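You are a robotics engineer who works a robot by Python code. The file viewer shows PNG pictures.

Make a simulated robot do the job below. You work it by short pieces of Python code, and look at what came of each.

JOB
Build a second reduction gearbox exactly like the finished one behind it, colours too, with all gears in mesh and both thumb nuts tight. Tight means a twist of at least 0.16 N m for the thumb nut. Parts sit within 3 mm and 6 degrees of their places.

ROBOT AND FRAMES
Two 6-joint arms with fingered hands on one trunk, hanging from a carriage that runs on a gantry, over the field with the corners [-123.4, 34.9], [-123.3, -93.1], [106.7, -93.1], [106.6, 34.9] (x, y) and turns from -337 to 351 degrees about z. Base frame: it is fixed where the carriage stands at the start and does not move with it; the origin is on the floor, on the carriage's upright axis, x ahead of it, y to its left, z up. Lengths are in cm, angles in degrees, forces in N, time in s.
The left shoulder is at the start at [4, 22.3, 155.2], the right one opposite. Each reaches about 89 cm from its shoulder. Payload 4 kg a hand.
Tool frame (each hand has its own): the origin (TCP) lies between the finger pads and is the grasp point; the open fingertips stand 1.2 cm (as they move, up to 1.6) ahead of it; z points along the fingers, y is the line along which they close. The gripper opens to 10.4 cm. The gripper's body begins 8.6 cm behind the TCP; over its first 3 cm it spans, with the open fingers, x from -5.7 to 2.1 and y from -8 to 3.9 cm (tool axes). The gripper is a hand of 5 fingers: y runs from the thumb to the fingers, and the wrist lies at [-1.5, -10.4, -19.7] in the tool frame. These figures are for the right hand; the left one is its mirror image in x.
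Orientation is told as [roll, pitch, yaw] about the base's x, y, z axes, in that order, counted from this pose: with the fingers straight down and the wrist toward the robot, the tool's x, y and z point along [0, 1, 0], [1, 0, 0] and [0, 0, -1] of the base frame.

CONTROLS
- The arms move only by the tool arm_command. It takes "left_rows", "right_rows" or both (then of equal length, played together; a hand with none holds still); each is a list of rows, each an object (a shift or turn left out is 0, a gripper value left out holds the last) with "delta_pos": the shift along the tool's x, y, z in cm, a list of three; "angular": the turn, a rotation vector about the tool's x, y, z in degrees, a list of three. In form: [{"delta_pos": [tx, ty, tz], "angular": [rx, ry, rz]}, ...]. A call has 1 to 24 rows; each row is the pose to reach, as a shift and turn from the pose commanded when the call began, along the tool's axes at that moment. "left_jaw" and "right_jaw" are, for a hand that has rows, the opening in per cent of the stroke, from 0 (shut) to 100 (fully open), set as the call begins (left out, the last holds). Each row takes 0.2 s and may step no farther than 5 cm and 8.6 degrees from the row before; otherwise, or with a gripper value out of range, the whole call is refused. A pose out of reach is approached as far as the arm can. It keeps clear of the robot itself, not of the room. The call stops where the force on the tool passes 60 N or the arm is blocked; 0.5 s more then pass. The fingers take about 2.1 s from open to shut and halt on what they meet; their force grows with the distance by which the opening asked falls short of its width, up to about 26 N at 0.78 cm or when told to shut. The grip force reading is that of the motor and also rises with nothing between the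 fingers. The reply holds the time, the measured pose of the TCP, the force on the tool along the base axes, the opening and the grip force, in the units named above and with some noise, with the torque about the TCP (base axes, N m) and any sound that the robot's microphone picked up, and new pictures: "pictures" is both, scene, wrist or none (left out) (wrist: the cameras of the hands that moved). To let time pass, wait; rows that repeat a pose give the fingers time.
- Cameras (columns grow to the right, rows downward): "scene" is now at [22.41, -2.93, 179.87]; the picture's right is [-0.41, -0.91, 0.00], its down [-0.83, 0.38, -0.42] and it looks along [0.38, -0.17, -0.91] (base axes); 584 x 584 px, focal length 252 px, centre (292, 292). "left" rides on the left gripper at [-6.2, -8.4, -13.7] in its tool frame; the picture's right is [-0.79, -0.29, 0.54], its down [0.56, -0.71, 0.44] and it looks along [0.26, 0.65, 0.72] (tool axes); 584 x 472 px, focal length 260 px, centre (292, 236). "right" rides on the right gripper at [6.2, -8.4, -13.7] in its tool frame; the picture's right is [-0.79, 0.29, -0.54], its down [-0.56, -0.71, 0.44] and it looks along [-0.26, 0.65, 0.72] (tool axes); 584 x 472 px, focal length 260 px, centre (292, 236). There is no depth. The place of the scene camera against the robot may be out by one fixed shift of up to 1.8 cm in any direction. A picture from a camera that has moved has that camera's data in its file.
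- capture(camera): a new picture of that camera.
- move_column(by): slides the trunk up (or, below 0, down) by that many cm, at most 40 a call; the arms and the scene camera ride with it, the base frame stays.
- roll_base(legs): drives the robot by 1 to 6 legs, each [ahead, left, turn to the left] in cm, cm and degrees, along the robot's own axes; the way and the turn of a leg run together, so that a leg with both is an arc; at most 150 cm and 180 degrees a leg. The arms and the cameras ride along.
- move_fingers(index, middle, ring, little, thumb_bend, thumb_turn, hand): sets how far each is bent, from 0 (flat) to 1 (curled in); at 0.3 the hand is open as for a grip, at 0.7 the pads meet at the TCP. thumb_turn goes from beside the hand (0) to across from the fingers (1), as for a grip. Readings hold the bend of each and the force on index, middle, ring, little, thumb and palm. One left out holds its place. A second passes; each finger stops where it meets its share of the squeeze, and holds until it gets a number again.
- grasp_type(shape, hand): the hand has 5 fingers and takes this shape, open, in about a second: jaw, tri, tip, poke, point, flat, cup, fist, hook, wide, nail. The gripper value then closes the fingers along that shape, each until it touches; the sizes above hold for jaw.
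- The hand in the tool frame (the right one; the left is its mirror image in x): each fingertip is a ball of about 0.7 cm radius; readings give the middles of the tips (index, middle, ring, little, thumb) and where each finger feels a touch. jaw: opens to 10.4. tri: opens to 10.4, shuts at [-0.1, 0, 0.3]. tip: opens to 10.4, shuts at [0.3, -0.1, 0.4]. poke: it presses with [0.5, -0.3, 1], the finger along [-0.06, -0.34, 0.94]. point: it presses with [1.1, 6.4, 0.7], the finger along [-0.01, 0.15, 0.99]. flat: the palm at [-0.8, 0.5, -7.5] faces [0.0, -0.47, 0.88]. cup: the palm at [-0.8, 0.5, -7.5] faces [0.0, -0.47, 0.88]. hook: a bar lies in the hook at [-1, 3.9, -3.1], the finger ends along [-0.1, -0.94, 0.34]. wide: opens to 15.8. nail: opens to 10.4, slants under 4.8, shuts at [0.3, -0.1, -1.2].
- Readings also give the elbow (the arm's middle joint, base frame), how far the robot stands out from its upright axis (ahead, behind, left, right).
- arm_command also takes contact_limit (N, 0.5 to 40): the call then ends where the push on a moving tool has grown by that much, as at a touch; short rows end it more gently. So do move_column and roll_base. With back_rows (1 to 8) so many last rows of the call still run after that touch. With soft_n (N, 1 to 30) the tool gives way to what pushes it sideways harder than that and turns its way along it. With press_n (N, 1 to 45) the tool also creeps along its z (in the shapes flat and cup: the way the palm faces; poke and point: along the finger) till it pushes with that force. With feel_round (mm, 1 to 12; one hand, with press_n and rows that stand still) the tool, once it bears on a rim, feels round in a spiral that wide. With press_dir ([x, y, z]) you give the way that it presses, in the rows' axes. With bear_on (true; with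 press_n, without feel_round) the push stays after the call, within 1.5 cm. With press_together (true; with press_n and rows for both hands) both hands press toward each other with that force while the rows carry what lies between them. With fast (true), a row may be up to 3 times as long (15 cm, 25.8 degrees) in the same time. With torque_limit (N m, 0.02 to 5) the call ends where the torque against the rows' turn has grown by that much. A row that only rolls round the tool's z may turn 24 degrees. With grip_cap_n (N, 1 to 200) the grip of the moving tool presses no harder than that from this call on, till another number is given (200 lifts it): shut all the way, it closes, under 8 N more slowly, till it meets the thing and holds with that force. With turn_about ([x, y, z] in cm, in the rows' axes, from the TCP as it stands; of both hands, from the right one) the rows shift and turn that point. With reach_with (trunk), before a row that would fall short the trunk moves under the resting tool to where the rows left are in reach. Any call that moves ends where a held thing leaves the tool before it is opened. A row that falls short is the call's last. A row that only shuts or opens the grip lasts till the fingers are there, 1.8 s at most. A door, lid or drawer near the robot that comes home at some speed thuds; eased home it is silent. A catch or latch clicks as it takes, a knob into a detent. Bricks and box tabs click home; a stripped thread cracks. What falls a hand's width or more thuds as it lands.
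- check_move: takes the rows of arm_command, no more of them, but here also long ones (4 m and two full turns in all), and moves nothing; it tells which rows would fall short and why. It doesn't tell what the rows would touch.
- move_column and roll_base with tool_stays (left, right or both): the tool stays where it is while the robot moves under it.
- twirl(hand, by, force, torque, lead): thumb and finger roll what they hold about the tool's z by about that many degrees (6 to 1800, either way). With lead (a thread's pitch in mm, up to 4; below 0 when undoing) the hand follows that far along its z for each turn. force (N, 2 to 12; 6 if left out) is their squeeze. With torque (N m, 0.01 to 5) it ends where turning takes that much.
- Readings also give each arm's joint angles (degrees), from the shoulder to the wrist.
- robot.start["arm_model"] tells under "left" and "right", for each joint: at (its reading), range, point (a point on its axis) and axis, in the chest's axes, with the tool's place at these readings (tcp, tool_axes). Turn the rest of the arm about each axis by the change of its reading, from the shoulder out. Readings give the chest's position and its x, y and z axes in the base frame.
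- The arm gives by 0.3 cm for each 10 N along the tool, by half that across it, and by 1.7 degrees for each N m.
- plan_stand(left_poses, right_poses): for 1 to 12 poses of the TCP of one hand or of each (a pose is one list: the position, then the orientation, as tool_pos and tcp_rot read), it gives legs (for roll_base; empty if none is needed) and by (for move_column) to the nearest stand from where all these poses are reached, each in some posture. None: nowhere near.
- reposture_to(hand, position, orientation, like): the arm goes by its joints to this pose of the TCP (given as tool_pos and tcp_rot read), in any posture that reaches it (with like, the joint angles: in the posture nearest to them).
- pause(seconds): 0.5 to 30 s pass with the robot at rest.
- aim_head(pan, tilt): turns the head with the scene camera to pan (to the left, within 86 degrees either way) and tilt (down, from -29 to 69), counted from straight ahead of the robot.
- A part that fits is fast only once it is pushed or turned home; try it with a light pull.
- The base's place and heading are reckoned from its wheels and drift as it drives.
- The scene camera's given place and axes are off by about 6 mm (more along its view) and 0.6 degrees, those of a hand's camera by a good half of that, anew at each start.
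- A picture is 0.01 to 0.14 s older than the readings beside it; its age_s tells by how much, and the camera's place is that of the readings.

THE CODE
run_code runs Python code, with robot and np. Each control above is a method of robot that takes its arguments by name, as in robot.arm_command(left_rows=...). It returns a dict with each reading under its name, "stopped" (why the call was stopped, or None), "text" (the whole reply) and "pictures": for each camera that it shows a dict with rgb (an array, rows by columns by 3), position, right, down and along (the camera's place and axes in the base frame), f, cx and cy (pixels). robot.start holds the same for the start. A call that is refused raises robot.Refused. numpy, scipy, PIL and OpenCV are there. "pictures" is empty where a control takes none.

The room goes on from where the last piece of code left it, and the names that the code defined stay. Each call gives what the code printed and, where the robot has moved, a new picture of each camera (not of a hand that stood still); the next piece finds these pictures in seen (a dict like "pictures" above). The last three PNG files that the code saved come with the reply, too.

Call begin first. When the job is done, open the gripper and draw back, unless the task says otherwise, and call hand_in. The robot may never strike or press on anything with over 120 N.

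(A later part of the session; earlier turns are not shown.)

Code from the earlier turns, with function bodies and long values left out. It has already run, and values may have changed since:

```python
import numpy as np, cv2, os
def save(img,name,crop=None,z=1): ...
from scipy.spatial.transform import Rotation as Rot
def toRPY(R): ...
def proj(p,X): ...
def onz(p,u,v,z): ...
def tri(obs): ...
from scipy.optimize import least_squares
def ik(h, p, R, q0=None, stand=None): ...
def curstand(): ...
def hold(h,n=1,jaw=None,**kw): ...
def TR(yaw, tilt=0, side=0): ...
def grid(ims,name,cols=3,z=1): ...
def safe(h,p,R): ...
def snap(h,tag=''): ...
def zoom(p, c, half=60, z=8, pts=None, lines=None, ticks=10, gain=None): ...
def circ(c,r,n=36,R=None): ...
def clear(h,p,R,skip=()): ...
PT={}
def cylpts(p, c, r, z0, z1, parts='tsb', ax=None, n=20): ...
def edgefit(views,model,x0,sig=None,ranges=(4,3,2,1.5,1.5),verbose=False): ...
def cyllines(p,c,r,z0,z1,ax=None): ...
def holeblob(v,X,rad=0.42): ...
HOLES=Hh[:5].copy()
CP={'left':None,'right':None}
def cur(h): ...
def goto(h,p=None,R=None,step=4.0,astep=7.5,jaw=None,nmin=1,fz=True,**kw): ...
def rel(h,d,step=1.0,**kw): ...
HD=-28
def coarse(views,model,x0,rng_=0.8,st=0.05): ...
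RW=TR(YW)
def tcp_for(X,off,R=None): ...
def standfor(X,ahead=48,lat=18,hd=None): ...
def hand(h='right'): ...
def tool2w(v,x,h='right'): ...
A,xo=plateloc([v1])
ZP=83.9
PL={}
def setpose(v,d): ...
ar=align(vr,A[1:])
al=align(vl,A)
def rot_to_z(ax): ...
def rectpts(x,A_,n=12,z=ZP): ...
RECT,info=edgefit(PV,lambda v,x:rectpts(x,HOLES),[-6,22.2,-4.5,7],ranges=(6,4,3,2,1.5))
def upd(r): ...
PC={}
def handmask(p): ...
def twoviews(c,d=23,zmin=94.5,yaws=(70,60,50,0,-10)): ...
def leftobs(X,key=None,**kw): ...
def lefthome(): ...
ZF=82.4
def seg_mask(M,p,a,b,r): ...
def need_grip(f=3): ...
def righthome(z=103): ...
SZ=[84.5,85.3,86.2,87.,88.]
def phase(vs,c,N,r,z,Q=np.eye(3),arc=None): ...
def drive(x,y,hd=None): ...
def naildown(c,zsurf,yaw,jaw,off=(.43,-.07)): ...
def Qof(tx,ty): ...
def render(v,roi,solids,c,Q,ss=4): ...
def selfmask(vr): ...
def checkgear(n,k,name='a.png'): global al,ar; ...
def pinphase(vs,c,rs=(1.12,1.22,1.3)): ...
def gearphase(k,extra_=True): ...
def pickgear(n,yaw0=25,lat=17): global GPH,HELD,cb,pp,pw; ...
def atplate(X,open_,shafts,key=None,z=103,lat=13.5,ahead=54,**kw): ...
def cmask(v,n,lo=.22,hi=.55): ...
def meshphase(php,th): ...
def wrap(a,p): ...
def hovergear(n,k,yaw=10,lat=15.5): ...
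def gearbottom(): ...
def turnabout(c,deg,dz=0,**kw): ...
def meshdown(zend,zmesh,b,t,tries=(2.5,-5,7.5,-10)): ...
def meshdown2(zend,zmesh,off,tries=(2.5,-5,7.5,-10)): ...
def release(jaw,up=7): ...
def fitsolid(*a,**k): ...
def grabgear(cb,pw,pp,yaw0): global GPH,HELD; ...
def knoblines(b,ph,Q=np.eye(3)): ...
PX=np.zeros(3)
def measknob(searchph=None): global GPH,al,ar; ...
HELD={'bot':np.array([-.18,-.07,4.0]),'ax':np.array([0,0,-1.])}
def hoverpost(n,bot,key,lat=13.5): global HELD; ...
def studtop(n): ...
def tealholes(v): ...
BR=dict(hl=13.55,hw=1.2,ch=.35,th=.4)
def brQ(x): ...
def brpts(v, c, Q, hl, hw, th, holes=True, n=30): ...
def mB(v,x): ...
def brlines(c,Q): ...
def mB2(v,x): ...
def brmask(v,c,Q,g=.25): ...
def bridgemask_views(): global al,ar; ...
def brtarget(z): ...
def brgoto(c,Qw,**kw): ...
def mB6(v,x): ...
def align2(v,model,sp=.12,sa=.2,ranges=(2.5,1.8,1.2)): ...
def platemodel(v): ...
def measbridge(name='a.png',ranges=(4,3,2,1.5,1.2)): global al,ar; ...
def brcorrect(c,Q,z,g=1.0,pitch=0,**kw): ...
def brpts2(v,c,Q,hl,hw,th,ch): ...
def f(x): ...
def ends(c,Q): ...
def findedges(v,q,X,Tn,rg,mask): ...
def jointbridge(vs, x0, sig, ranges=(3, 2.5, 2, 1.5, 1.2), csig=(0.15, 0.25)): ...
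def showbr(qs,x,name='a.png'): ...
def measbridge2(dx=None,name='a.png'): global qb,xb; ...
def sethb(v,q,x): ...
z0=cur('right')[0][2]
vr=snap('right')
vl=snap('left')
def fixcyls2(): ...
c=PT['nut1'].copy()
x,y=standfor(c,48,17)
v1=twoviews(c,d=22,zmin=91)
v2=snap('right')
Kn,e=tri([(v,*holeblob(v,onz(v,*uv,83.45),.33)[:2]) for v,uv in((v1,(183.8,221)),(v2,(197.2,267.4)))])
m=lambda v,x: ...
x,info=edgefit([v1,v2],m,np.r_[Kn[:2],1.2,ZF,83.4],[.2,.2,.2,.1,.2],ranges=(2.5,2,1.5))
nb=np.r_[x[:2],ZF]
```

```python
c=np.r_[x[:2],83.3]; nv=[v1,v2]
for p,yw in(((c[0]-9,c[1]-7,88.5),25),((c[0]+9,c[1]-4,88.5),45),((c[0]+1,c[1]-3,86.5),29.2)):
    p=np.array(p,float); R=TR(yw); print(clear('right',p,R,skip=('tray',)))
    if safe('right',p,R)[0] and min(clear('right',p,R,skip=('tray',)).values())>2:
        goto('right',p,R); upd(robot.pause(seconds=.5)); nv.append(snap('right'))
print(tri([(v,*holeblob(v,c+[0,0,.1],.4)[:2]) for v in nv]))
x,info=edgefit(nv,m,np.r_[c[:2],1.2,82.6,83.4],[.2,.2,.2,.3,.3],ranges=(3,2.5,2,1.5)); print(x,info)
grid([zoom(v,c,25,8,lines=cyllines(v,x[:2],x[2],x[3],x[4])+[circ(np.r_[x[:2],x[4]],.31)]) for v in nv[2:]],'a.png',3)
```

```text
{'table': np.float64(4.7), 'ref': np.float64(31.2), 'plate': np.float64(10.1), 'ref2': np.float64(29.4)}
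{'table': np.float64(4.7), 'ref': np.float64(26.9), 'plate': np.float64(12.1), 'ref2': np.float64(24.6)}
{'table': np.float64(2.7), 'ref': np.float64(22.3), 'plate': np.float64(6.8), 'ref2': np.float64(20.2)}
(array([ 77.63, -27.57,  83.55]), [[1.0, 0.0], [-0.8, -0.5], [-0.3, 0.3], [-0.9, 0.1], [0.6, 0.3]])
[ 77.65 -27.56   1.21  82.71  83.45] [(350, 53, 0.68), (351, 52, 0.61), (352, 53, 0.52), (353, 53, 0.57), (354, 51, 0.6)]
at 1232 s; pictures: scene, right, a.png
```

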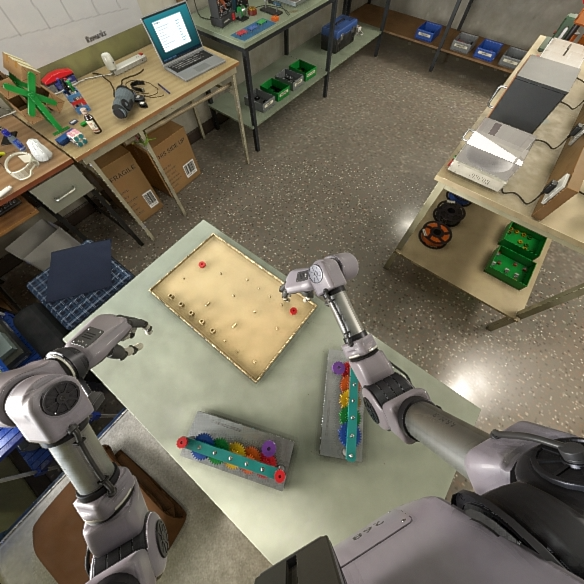

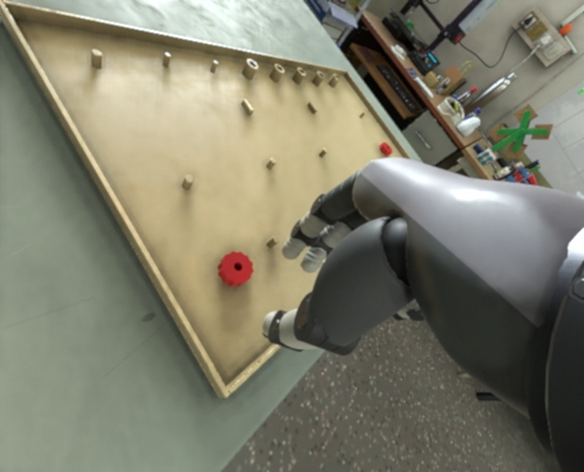

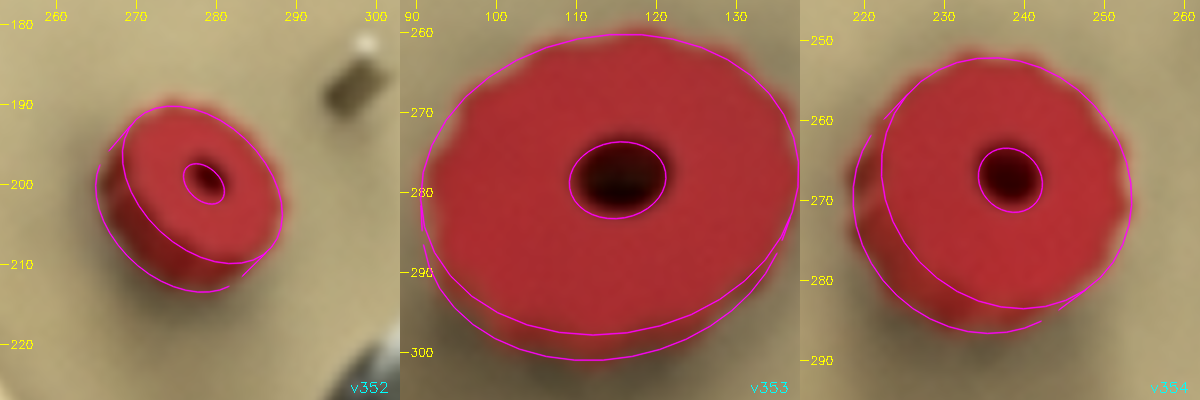

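```python
def grabnut(cn,yaw):
    global HELD
    p=naildown(cn,ZF+.05,yaw,36)
    if abs(p[2]-82.08)>.25: raise RuntimeError('height')
    hold('right',3,press_n=3); hold('right',10,jaw=0,grip_cap_n=6,press_n=3); CP['right']=None; hand(); v1=snap('right')
    rel('right',[0,0,1.6],step=.4); upd(robot.pause(seconds=2.5)); hand(); need_grip(2); v2=snap('right')
    rel('right',[0,0,8],step=1.5); hand(); need_grip(2.5); v3=snap('right')
    HELD={'bot':np.array([.28,-.2,-.4]),'ax':np.array([0,0,-1.])}
    grid([zoom(v,(297,275),35,6,ticks=0,lines=[circ(tool2w(v,HELD['bot'])+[0,0,z],r) for z,r in((0,1.2),(1,1.2),(1,.31))]) for v in(v1,v2,v3)],'a.png',3)
rel('right',[0,0,5],step=3); upd(robot.grasp_type(shape='nail',hand='right'))
grabnut(np.array([77.63,-27.57,ZF]),25)
```

```text
["stopped in row 18 (right hand): the force on the tool changed by as much as was asked; the commanded pose now lies on the row's line, as far along as the tool got"]
STOPPED stopped in row 18 (right hand): the force on the tool changed by as much as was asked; the commanded pose now lies on the row's line, as far along as the tool got
  tips [ 0.8   2.52 -1.14] [-0.88 -0.34 -4.63] [-0.03 -2.64 -1.32] w 3.71 g 0.0 ff [0.3, 0.0, 0.0, 0.1, 0.9, 0.0] F [1.0, 0.1, 0.3] T [-0.01, -0.01, 0.04] [('right_touch', [None, None, None, None, [0.14, -5.5, -1.54]])]
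tcp [ 77.87 -27.93  81.94] [-0.   -0.   -0.51]
  tips [ 0.75  1.58 -1.28] [-0.96 -0.29 -5.71] [ 0.18 -2.04 -1.44] w 2.08 g 6.3 ff [6.6, 0.1, 0.0, 0.1, 7.2, 0.0] F [-0.6, -0.4, 3.2] T [-0.02, -0.02, 0.0] [('right_touch', [[0.75, 1.1, -1.15], None, None, None, [0.23, -1.34, -1.16]])]
  tips [ 0.75  1.58 -1.28] [-0.98 -0.35 -5.86] [ 0.04 -2.04 -1.44] w 2.03 g 6.3 ff [5.0, 0.1, 0.0, 0.1, 5.0, 0.0] F [0.8, -0.5, -0.1] T [0.0, 0.03, -0.05] [('right_touch', [[0.67, 1.0, -1.33], None, None, None, [0.12, -1.41, -1.34]])]
  tips [ 0.75  1.58 -1.28] [-0.98 -0.35 -5.86] [ 0.04 -2.04 -1.44] w 2.03 g 5.6 ff [5.1, 0.0, 0.0, 0.1, 5.0, 0.0] F [0.7, 0.0, 0.1] T [0.03, 0.01, 0.0] [('right_touch', [[0.64, 0.98, -1.3], None, None, None, [0.09, -1.38, -1.35]])]
at 1250 s; pictures: scene, right, a.png
```

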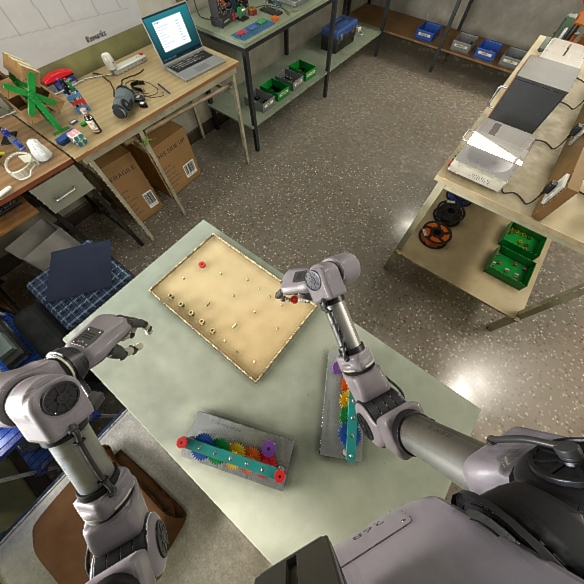

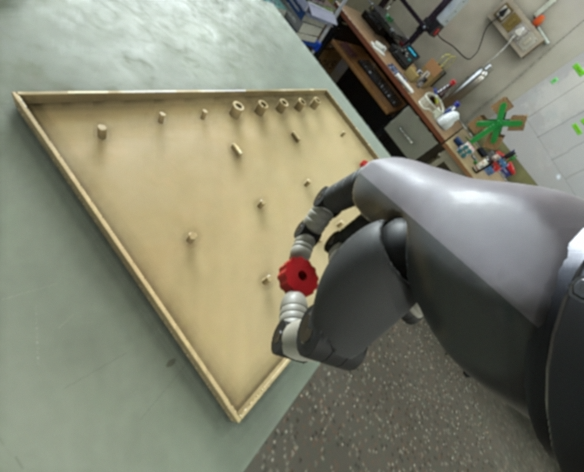

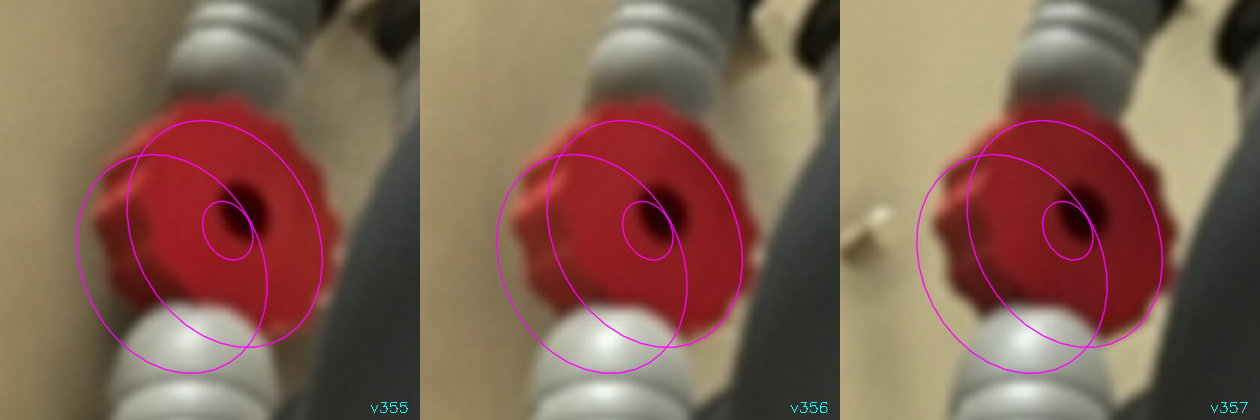

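```python
ZBT=90.35; BR.update(th=.8,ch=.42,hl=13.52,hw=1.1)
def tfp(x,X):
    c=HOLES[2]; return (np.asarray(X)-c)@Rot.from_euler('z',x[2],degrees=True).as_matrix().T+c+[x[0],x[1],0]
def asmpts(v,x):
    A_=tfp(x,HOLES); Q=brQ([0,0,0,0,0,np.degrees(np.arctan2(*(A_[0]-A_[4])[1::-1]))]); c=np.r_[A_[2][:2],ZBT]
    X,T=brpts(v,c,Q,BR['hl'],BR['hw'],BR['th'],holes=False,n=50); L_=[(X,T),rectpts(RECT,A_,10)]
    w=Q.T@(v['position']-c); P_=[];T_=[]
    for sx in(1,-1):
        for a in np.linspace(-.55,.55,5): P_.append([sx*BR['hl'],a,0]); T_.append([0,1,0])
    L_.append((c+np.array(P_)@Q.T,np.array(T_,float)@Q.T))
    for n in('studA','studB'): L_.append(cylpts(v,tfp(x,PL[n]),.8,84.3,88.5,'s',n=20))
    return np.vstack([l[0] for l in L_]),np.vstack([l[1] for l in L_])
def asmloc(vs):
    global A,PX
    x,sc=coarse(vs,asmpts,PX,.4,.1); x,info=edgefit(vs,asmpts,x,[.5,.5,.3],ranges=(2,1.5,1.2)); PX=x; A=tfp(x,HOLES); print('  asm',x,round(sc,2),info)
    for n in PL: PC[n]=tfp(x,PL[n])
def asmlines(v):
    c,Q=brtarget(ZBT); return brlines(c,Q)+sum([cyllines(v,PC[n],.29,ZBT,91.1)+cyllines(v,PC[n],.8,ZP,89.55) for n in('studA','studB')],[])
def tostud(n,lat,ahead=53):
    X=PC[n]; righthome(103); lefthome(); x,y=standfor(X,ahead,lat); drive(x,min(y,34.3),HD if abs(curstand()[2]-HD)>1.5 else None)
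    goto('right',[A[2][0]+4,A[2][1]-6,99],RW); upd(robot.pause(seconds=.5)); v=snap('right'); selfmask(v)
    goto('right',[X[0]+3,X[1]-4,97],RW); upd(robot.pause(seconds=.5)); v2=snap('right'); selfmask(v2); asmloc([v,v2]); return v,v2
vs=tostud('studA',19)
grid([zoom(vs[0],np.r_[A[2][:2],88],160,2,lines=asmlines(vs[0]),ticks=0),zoom(vs[1],studtop('studA'),53,6,lines=asmlines(vs[1]),ticks=0)],'a.png',2); hand()
X=studtop('studA')
for yw in(-50,-40,-30,0,60,70,80,90):
    R=TR(yw); p=tcp_for(X,[.28,-.2,-.7],R); print(yw,ik('right',p,R)[0].round(0),safe('right',p,R)[0])
```

```text
drive None [ 16.47  15.84 -27.81 138.12] []
  asm [-0.09 -0.04  0.16] 0.75 [(358, 160, 0.37), (359, 96, 0.46)]
  tips [ 0.69  1.46 -1.14] [-0.98 -0.35 -5.86] [ 0.02 -1.97 -1.23] w 1.86 g 5.8 ff [4.7, 0.1, 0.1, 0.1, 4.7, 0.1] F [-0.1, 0.6, -0.5] T [0.01, -0.01, 0.01] [('right_touch', [[0.73, 0.98, -1.14], None, None, None, [0.07, -1.4, -1.31]])]
-50 [  9. -18.   0.  90. -32. -65.  24.] False
-40 [  9. -16.   0.  93. -23. -66.  12.] False
-30 [  9. -13.   0.  95. -14. -67.   1.] False
0 [ 12.  -5.   0.  96.  13. -75. -28.] True
60 [  28.    3.    0.   76.   40. -100.  -80.] True
70 [  32.    2.    0.   70.   40. -105.  -90.] True
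80 [  35.    1.    0.   64.   38. -109.  -99.] True
90 [  39.    0.    0.   57.   35. -112. -109.] True
at 1258 s; pictures: scene, right, left, a.png
```

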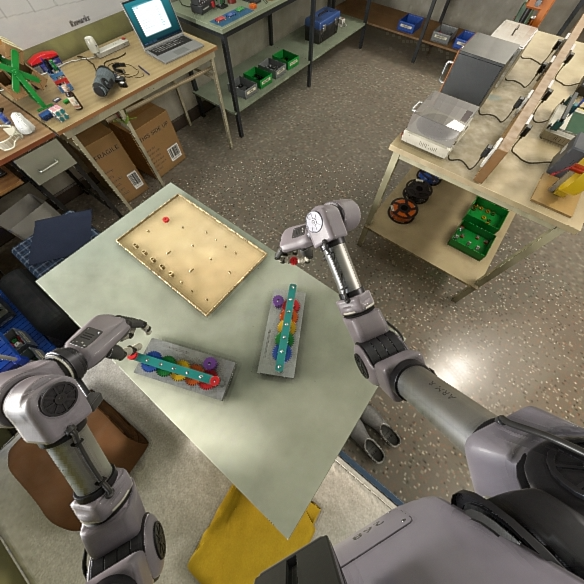

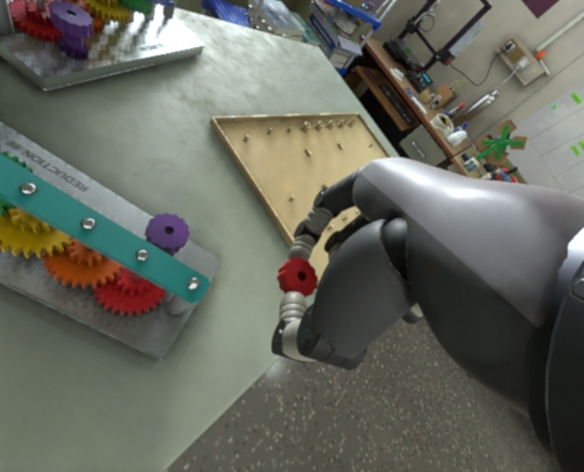

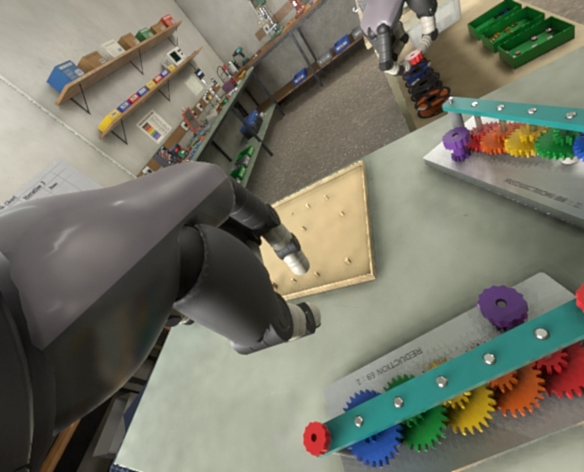

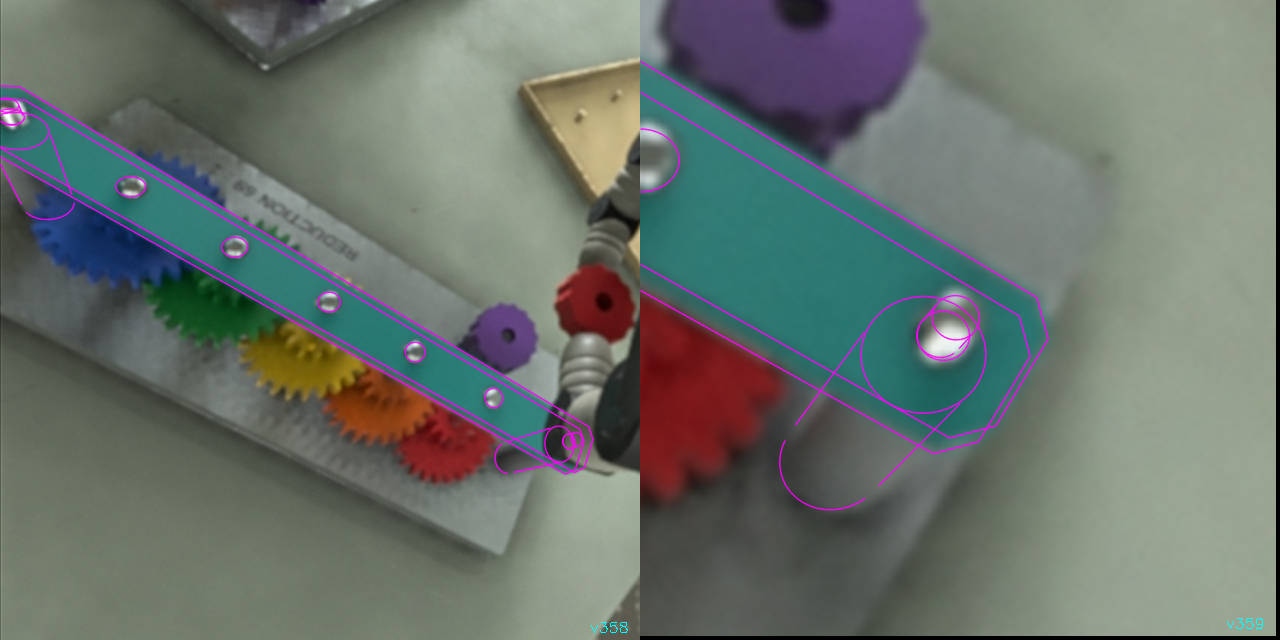

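```python
NR,NH=1.21,.95
HELD={'bot':np.array([.28,-.2,-.6]),'ax':np.array([0,0,-1.])}
X=studtop('studA'); R=TR(5)
goto('right',tcp_for(X+[0,0,5],HELD['bot'],R),R)
leftobs(X,'NA',zt=91.5,zs=(90,95),elw=8,Rr=TR(20))
goto('right',tcp_for(X+[0,0,1.3],HELD['bot'],R),R,step=1,contact_limit=3)
vr,vl=bridgemask_views()
def nutlines(b,ax): Q=rot_to_z(ax).T; return [circ(b+ax*z,r,R=Q) for z,r in((0,NR),(NH,NR),(NH,.31))]
b=tool2w(vr,HELD['bot']); ax=vr['Rt']@HELD['ax']
grid([zoom(v,X+[0,0,.8],h_,320//h_,lines=L_) for L_f in (0,1) for v,h_ in((vr,40),(vl,32)) for L_ in [nutlines(b,ax)+asmlines(v) if L_f else None]],'a.png',2)
```

```text
obs az -105 el 8 d 25 [ 66.62 -18.54  97.22]
at 1264 s; pictures: scene, right, left, a.png
```

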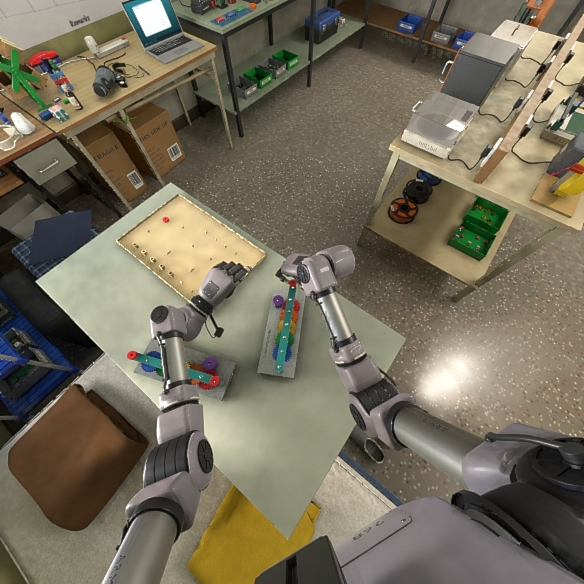

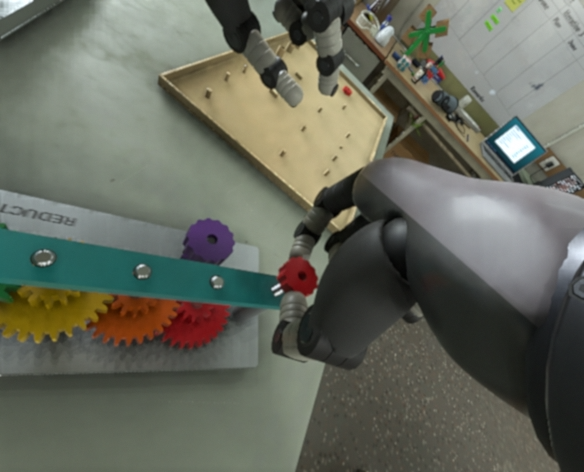

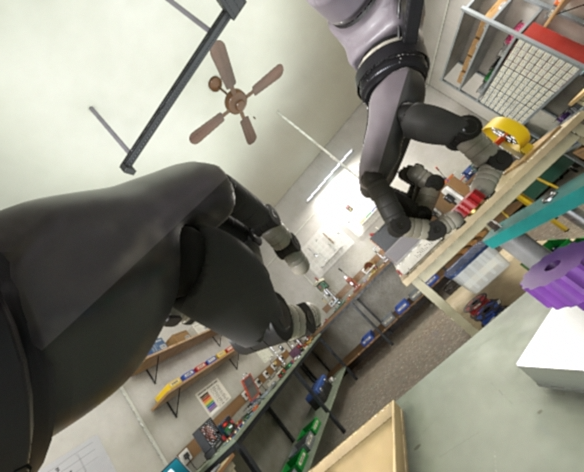

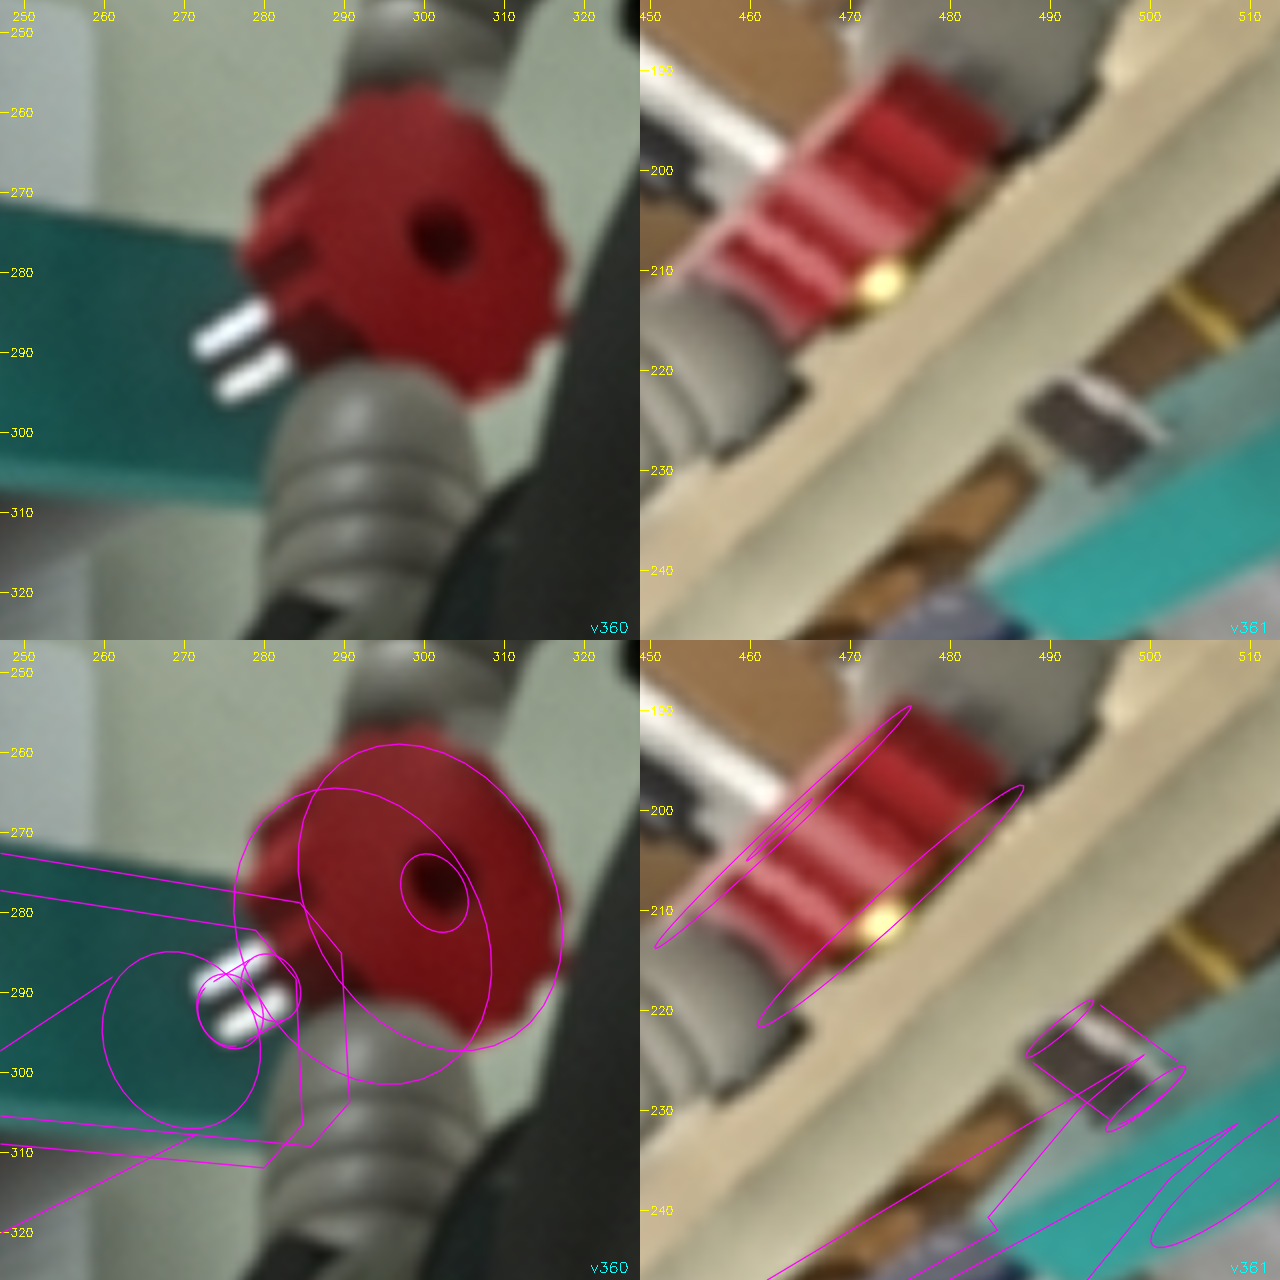

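```python
NR,NH,HUB=1.2,.8,.17
def nutpts(v,x):
    # x: centre of red part's underside, tilts
    ax=np.array([x[3],x[4],1.]); ax/=np.linalg.norm(ax); top=x[:3]+ax*NH
    if v['cam']=='right': L_=[cylpts(v,top,NR,top[2]-NH,top[2],'tb',ax,n=48),cylpts(v,top,.3,top[2],top[2],'t',ax,n=24)]
    else: L_=[cylpts(v,top,NR,top[2]-NH,top[2],'fsb',ax,n=24)]
    return np.vstack([l[0] for l in L_]),np.vstack([l[1] for l in L_])
def lmpts(v,n):
    X,T=asmpts(v,PX); X2,T2=cylpts(v,PC[n],.29,ZBT+.1,91.05,'s',n=16)
    d=np.linalg.norm(X[:,:2]-PC[n][:2],axis=1)<14
    return np.vstack([X[d],X2]),np.vstack([T[d],T2])
def jointfit(vs,model,lm,x0,sig,objmask,ranges=(3,2.5,2,1.5,1.2),csig=(.15,.2)):
    n=len(x0); z=np.r_[x0,np.zeros(6*len(vs))]; z0=z.copy(); sg=np.r_[sig,np.tile([csig[0]]*3+[csig[1]]*3,len(vs))]
    for v in vs:
        if 'F' not in v: v['F']=cv2.GaussianBlur(v['rgb'].astype(np.float32),(0,0),0.5)
    for rg in ranges:
        D=[]
        for i,v in enumerate(vs):
            q=setpose(v,z[n+6*i:n+6*i+6]); X,T=lm(q); ok,e,nn=findedges(v,q,X,T,rg,objmask(dict(q,mask=handmask(v)),z[:n])); Xb,Tb=model(v,z[:n]); D.append((X[ok],e[ok],nn[ok],findedges(v,q,Xb,Tb,rg,v.get('mask2',handmask(v)))))
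        def f(z,split=False):
            out=[]
            for i,v in enumerate(vs):
                q=setpose(v,z[n+6*i:n+6*i+6]); X,e,nn,(ok,eb,nb)=D[i]; out+=[((proj(q,X)-e)*nn).sum(1),((proj(q,model(v,z[:n])[0])-eb)*nb).sum(1)[ok]]
            return out if split else np.r_[np.concatenate(out)/.6,(z-z0)/sg]
        z=least_squares(f,z,loss='soft_l1').x
    print('  fit',z[:n],'cams',z[n:].reshape(-1,6).round(2).tolist(),[(len(a),round(float(np.sqrt(np.mean(a**2))),2) if len(a) else 0) for a in f(z,True)])
    qs=[]
    for i,v in enumerate(vs):
        q=setpose(v,z[n+6*i:n+6*i+6]); dR=np.array([q['right'],q['down'],q['along']]).T@np.array([v['right'],v['down'],v['along']]); q['Rt']=dR@v['Rt']; q['pt']=q['position']+dR@(v['pt']-v['position']); qs.append(q)
    return z[:n],qs
def nutmask(v,x):
    M=handmask(v).copy(); cv2.fillConvexPoly(M,cv2.convexHull(np.vstack([proj(v,circ(x[:3]+[0,0,z],1.45)) for z in(-.35,1.0)]).astype(np.int32)),1); return M
def nutlines(b,ax): Q=rot_to_z(ax).T; return [circ(b+ax*z,r,R=Q) for z,r in((0,NR),(NH,NR),(NH,.3),(-HUB,.6))]
def measnut(n,name='a.png',tsig=.04,useleft=True):
    global ar,al
    vr,vl=bridgemask_views(); b0=tool2w(vr,HELD['bot']); a0=vr['Rt']@HELD['ax']
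    # in the hand's own camera only the thumb hides the nut
    M=np.zeros((472,584),np.uint8); cv2.circle(M,(292,306),17,1,-1); vr['mask2']=M
    x,(ar,al)=jointfit([vr,vl],nutpts if useleft else lambda v,x:nutpts(v,x) if v['cam']=='right' else (np.array([[0,0,0.]]),np.array([[1,0,0.]])),lambda v:lmpts(v,n),np.r_[b0,a0[:2]/a0[2]],[.15,.15,.15,tsig,tsig],nutmask)
    ax=np.array([x[3],x[4],1.]); ax/=np.linalg.norm(ax); b=x[:3]; HELD['bot']=(b-ar['pt'])@ar['Rt']; HELD['ax']=ax@ar['Rt']; t=studtop(n)
    print('  nut in tool',HELD['bot'],'tilt',np.degrees(x[3:5]),'hub vs stud top',b-ax*HUB-t)
    grid([zoom(v,t+[0,0,.7],h_,320//h_,lines=nutlines(b,ax)+asmlines(v),ticks=0) for v,h_ in((ar,40),(al,32))],name,2); return b,ax,t
HELD['bot']=np.array([.28,-.14,-.8])
b,ax,t=measnut('studA')
```

```text
fit [ 54.45 -25.97  92.52   0.03   0.03] cams [[-0.13, -0.03, -0.19, 0.16, 0.01, 0.04], [-0.02, 0.19, 0.04, -0.27, 0.14, -0.02]] [(101, 0.37), (73, 0.52), (74, 0.33), (9, 0.6)]
  nut in tool [ 0.28 -0.08 -0.76] tilt [1.72 1.51] hub vs stud top [ 0.06 -0.02  1.25]
at 1265 s; pictures: scene, a.png
```

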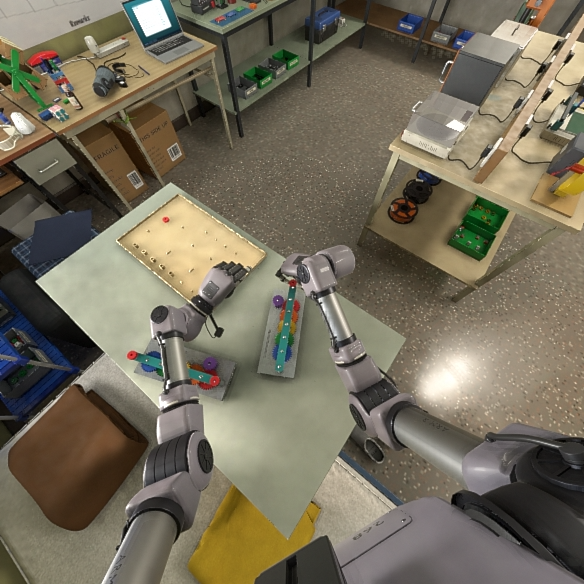

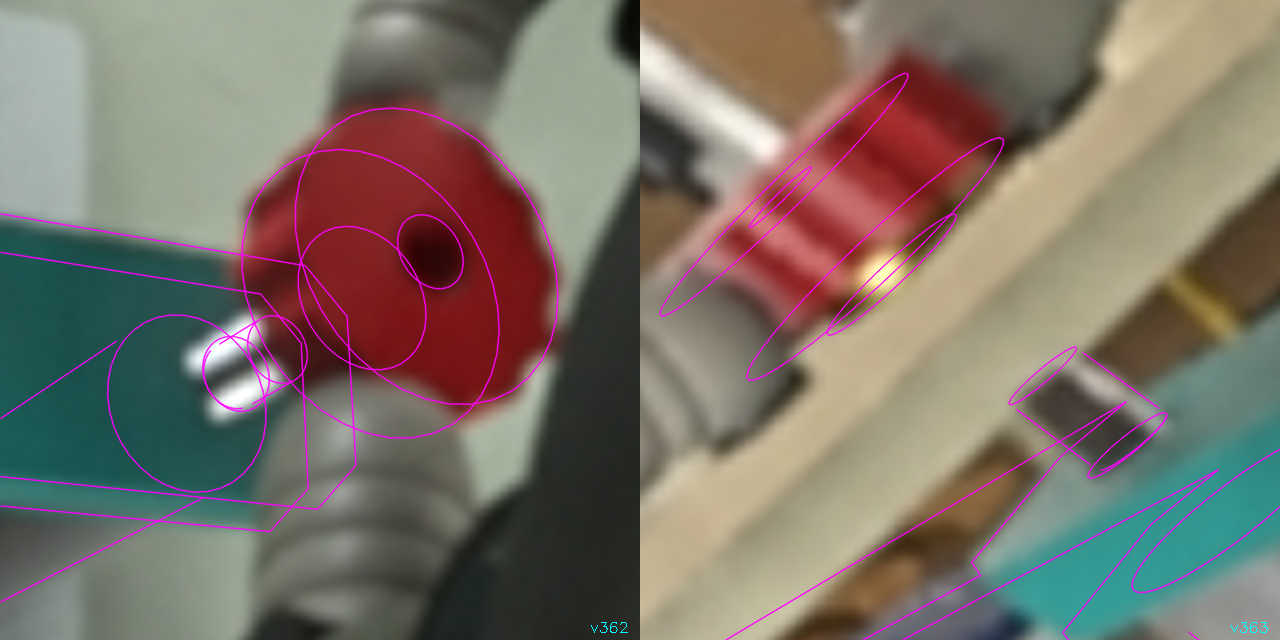

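```python
def measnut(n,name='a.png',tsig=.03,useleft=True,zsig=.15):
    global ar,al
    vr,vl=bridgemask_views(); b0=tool2w(vr,HELD['bot']); a0=vr['Rt']@HELD['ax']
    M=np.zeros((472,584),np.uint8); cv2.circle(M,(292,306),17,1,-1); vr['mask2']=M
    M=np.zeros((472,584),np.uint8); T=vr['tips']['right']
    for i,d1 in((0,(.1,1.9,.1)),(4,(0,-1.8,-.9))):
        P_=tool2w(vr,T[i])
        if (P_-b0)@(vl['position']-b0)>0: seg_mask(M,vl,P_,tool2w(vr,T[i]+d1),.75)
    vl['mask2']=M if useleft else np.ones((472,584),np.uint8)
    x,(ar,al)=jointfit([vr,vl],nutpts,lambda v:lmpts(v,n),np.r_[b0,a0[:2]/a0[2]],[.15,.15,zsig,tsig,tsig],nutmask)
    ax=np.array([x[3],x[4],1.]); ax/=np.linalg.norm(ax); b=x[:3]; HELD['bot']=(b-ar['pt'])@ar['Rt']; HELD['ax']=ax@ar['Rt']; t=studtop(n)
    print('  nut in tool',HELD['bot'],'tilt',np.degrees(x[3:5]),'hub vs stud top',b-ax*HUB-t)
    grid([zoom(v,t+[0,0,.7],h_,320//h_,lines=nutlines(b,ax)+asmlines(v),ticks=0) for v,h_ in((ar,40),(al,32))],name,2); return b,ax,t
HELD={'bot':np.array([.32,-.16,-.85]),'ax':np.array([0,0,-1.])}; NH=.85; NR=1.22
b,ax,t=measnut('studA')
```

```text
fit [ 54.39 -25.94  92.53   0.02   0.07] cams [[-0.23, 0.14, -0.19, 0.09, 0.4, -0.01], [0.01, 0.2, 0.03, -0.29, 0.13, -0.13]] [(99, 0.43), (62, 0.47), (75, 0.37), (24, 0.52)]
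  nut in tool [ 0.23 -0.07 -0.71] tilt [1.07 3.84] hub vs stud top [0.   0.01 1.26]
at 1265 s; pictures: scene, a.png
```

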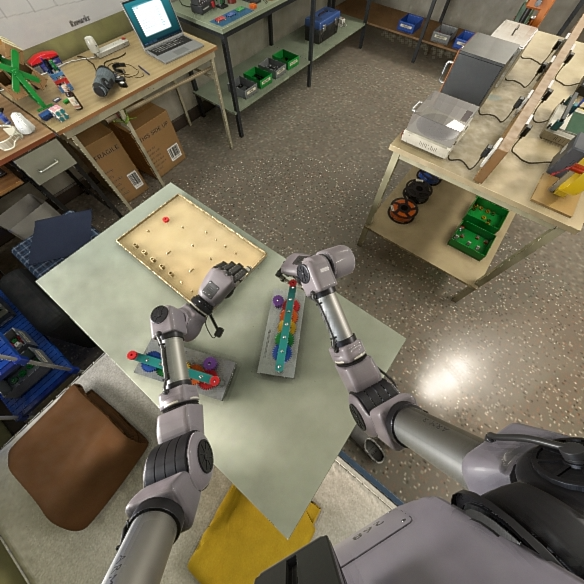

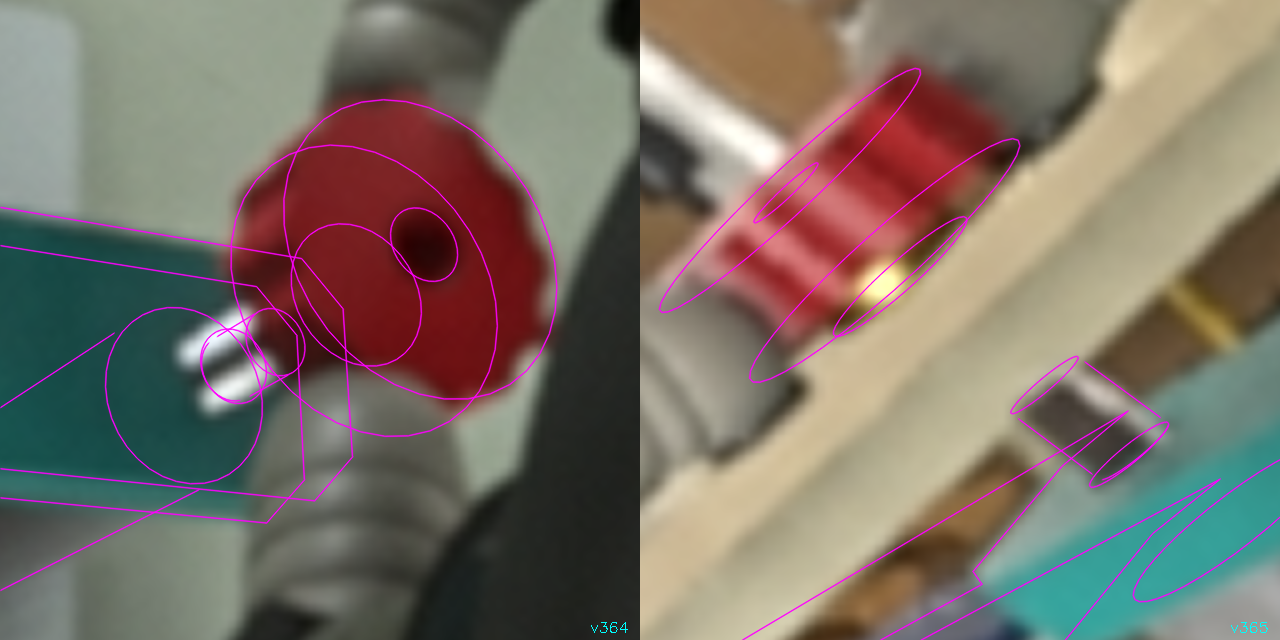

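```python
NH=.82
def nutsolid(x):
    a=np.linspace(0,2*np.pi,97); r=1.2+.055*np.cos(12*(a-np.radians(x[5]))); return [(np.c_[r*np.cos(a),r*np.sin(a),0*a],0,NH)]
NPH=[0.]
def measnut(n,name='a.png',tsig=.03,useleft=True,search=15):
    global ar,al
    vr,vl=bridgemask_views(); b0=tool2w(vr,HELD['bot']); a0=vr['Rt']@HELD['ax']
    vv=[align2(dict(v,mask=nutmask(v,b0)),lambda q:lmpts(q,n),sp=.1,sa=.15) for v in(vr,vl)]; ar,al=vv
    M=np.zeros((472,584),np.uint8); cv2.circle(M,(292,306),17,1,-1); ar['mask']=M
    M=np.zeros((472,584),np.uint8); T=vr['tips']['right']
    for i,d1 in((0,(.1,1.9,.1)),(4,(0,-1.8,-.9))):
        P_=tool2w(ar,T[i])
        if (P_-b0)@(vl['position']-b0)>0: seg_mask(M,al,P_,tool2w(ar,T[i]+d1),.85)
    al['mask']=M
    b0=tool2w(ar,HELD['bot']); a0=ar['Rt']@HELD['ax']; yaw=toRPY(ar['Rt'])[2]; hb=holeblob(ar,b0+a0*NH,.33)
    x,D_=fitsolid(vv if useleft else vv[:1],'red',np.r_[b0,a0[:2]/a0[2],NPH[0]+yaw],nutsolid,1.0,NH,[(ar,np.array(hb[:2]))] if hb else [],free=(0,1,2,3,4,5) if useleft else (0,1,5),prior=(.15,.15,.15,tsig,tsig,30),searchph=search)
    Q=Qof(x[3],x[4]); ax=Q[:,2]; b=x[:3]; HELD['bot']=(b-ar['pt'])@ar['Rt']; HELD['ax']=ax@ar['Rt']; t=studtop(n); NPH[0]=x[5]-yaw
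    print('  nut in tool',HELD['bot'],'tilt',np.degrees(x[3:5]),'hub vs stud top',b-ax*HUB-t,'hole res',proj(ar,b+ax*NH)-hb[:2] if hb else None)
    ims=[zoom(v,t+[0,0,.7],h_,320//h_,lines=nutlines(b,ax)+asmlines(v),ticks=0) for v,h_ in((ar,40),(al,32))]; sm=np.zeros((640,320,3),np.uint8)
    for j,(v,roi,m,ok) in enumerate(D_):
        im=(np.dstack([m,render(v,roi,nutsolid(x),b,Q),~ok*.4])*255).astype(np.uint8); k=318/max(im.shape[:2]); im=cv2.resize(im,None,fx=k,fy=k); sm[320*j:320*j+im.shape[0],:im.shape[1]]=im
    save(np.hstack(ims+[sm]),name); return b,ax,t
HELD={'bot':np.array([.32,-.16,-.85]),'ax':np.array([0,0,-1.])}
b,ax,t=measnut('studA')
```

```text
align2 right [ 0.08  0.03 -0.08 -0.67  0.01  0.76] 51 0.51
  align2 left [-0.02  0.15  0.01 -0.24  0.12 -0.04] 72 0.35
  nut in tool [ 0.31 -0.14 -0.78] tilt [ 3.67 -1.54] hub vs stud top [ 0.01 -0.02  1.29] hole res [-0.2  -0.26]
at 1266 s; pictures: scene, a.png
```

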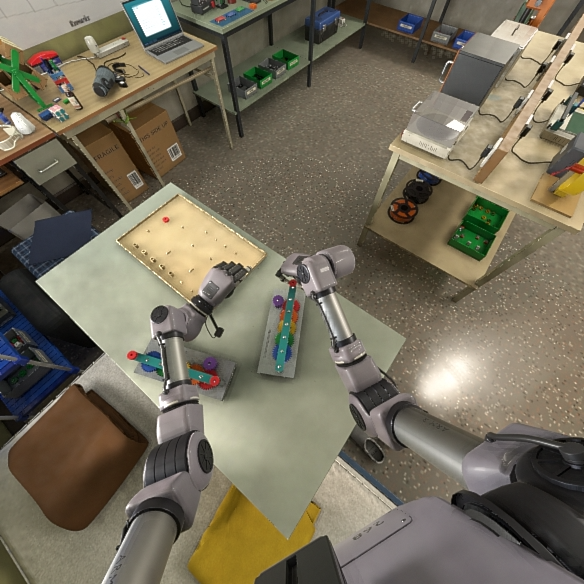

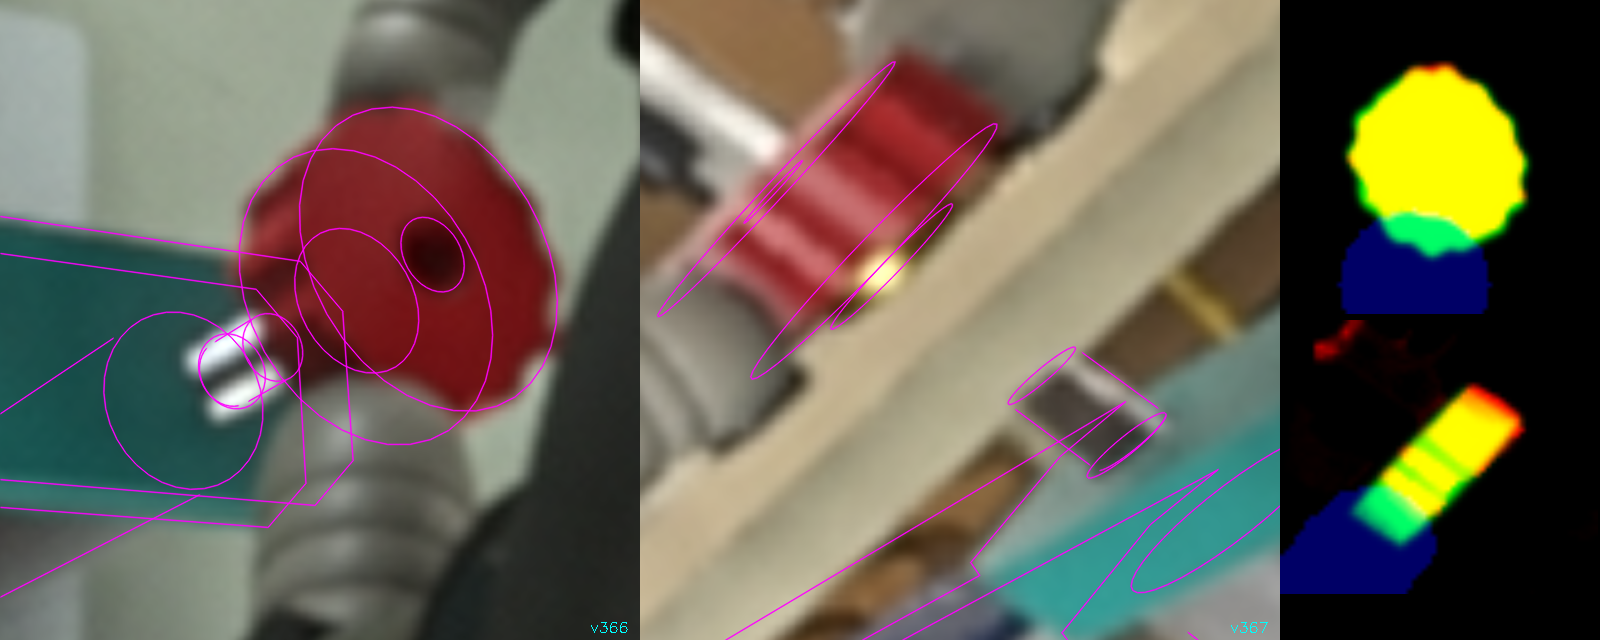

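```python
HELD={'bot':np.array([.31,-.15,-.82]),'ax':np.array([0,0,-1.])}
def nutgoto(X,yaw,**kw):
    R=TR(yaw); return goto('right',tcp_for(X,HELD['bot'],R),R,**kw)
X=studtop('studA')
nutgoto(X+[0,0,2.5],5,step=1); nutgoto(X+[0,0,2.5],80,contact_limit=4); nutgoto(X+[0,0,.8],80,step=.5,contact_limit=2.5); hand()
def checknut(n,name='a.png'):
    global ar,al
    vr,vl=bridgemask_views(); b0=tool2w(vr,HELD['bot'])
    ar,al=[align2(dict(v,mask=nutmask(v,b0)),lambda q:lmpts(q,n),sp=.1,sa=.12,ranges=(1.8,1.5,1.2)) for v in(vr,vl)]
    b=tool2w(ar,HELD['bot']); ax=ar['Rt']@HELD['ax']; t=studtop(n); hb=holeblob(ar,b+ax*NH,.33)
    print('  hub vs stud top',b-ax*HUB-t,'kinematic',gearbottom()-[0,0,HUB]-t,'hole res',proj(ar,b+ax*NH)-hb[:2] if hb else None)
    grid([zoom(v,t+[0,0,.5],h_,320//h_,lines=nutlines(b,ax)+asmlines(v),ticks=0) for v,h_ in((ar,40),(al,32))],name,2); return b,ax,t
b,ax,t=checknut('studA')
```

```text
tips [ 0.69  1.46 -1.14] [-0.98 -0.35 -5.86] [ 0.05 -1.93 -1.33] w 1.89 g 6.1 ff [5.0, 0.0, 0.1, 0.1, 5.1, 0.0] F [-0.3, -0.3, -0.8] T [0.0, -0.02, -0.05] [('right_touch', [[0.68, 1.06, -1.2], None, None, None, [0.13, -1.41, -1.24]])]
  align2 right [-0.08  0.01 -0.2  -0.02 -0.06 -0.04] 69 0.4
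  align2 left [-0.03  0.16 -0.01 -0.2   0.07 -0.05] 66 0.31
  hub vs stud top [0.01 0.03 0.54] kinematic [0.03 0.   0.66] hole res [0.17 0.44]
at 1271 s; pictures: scene, right, a.png
```

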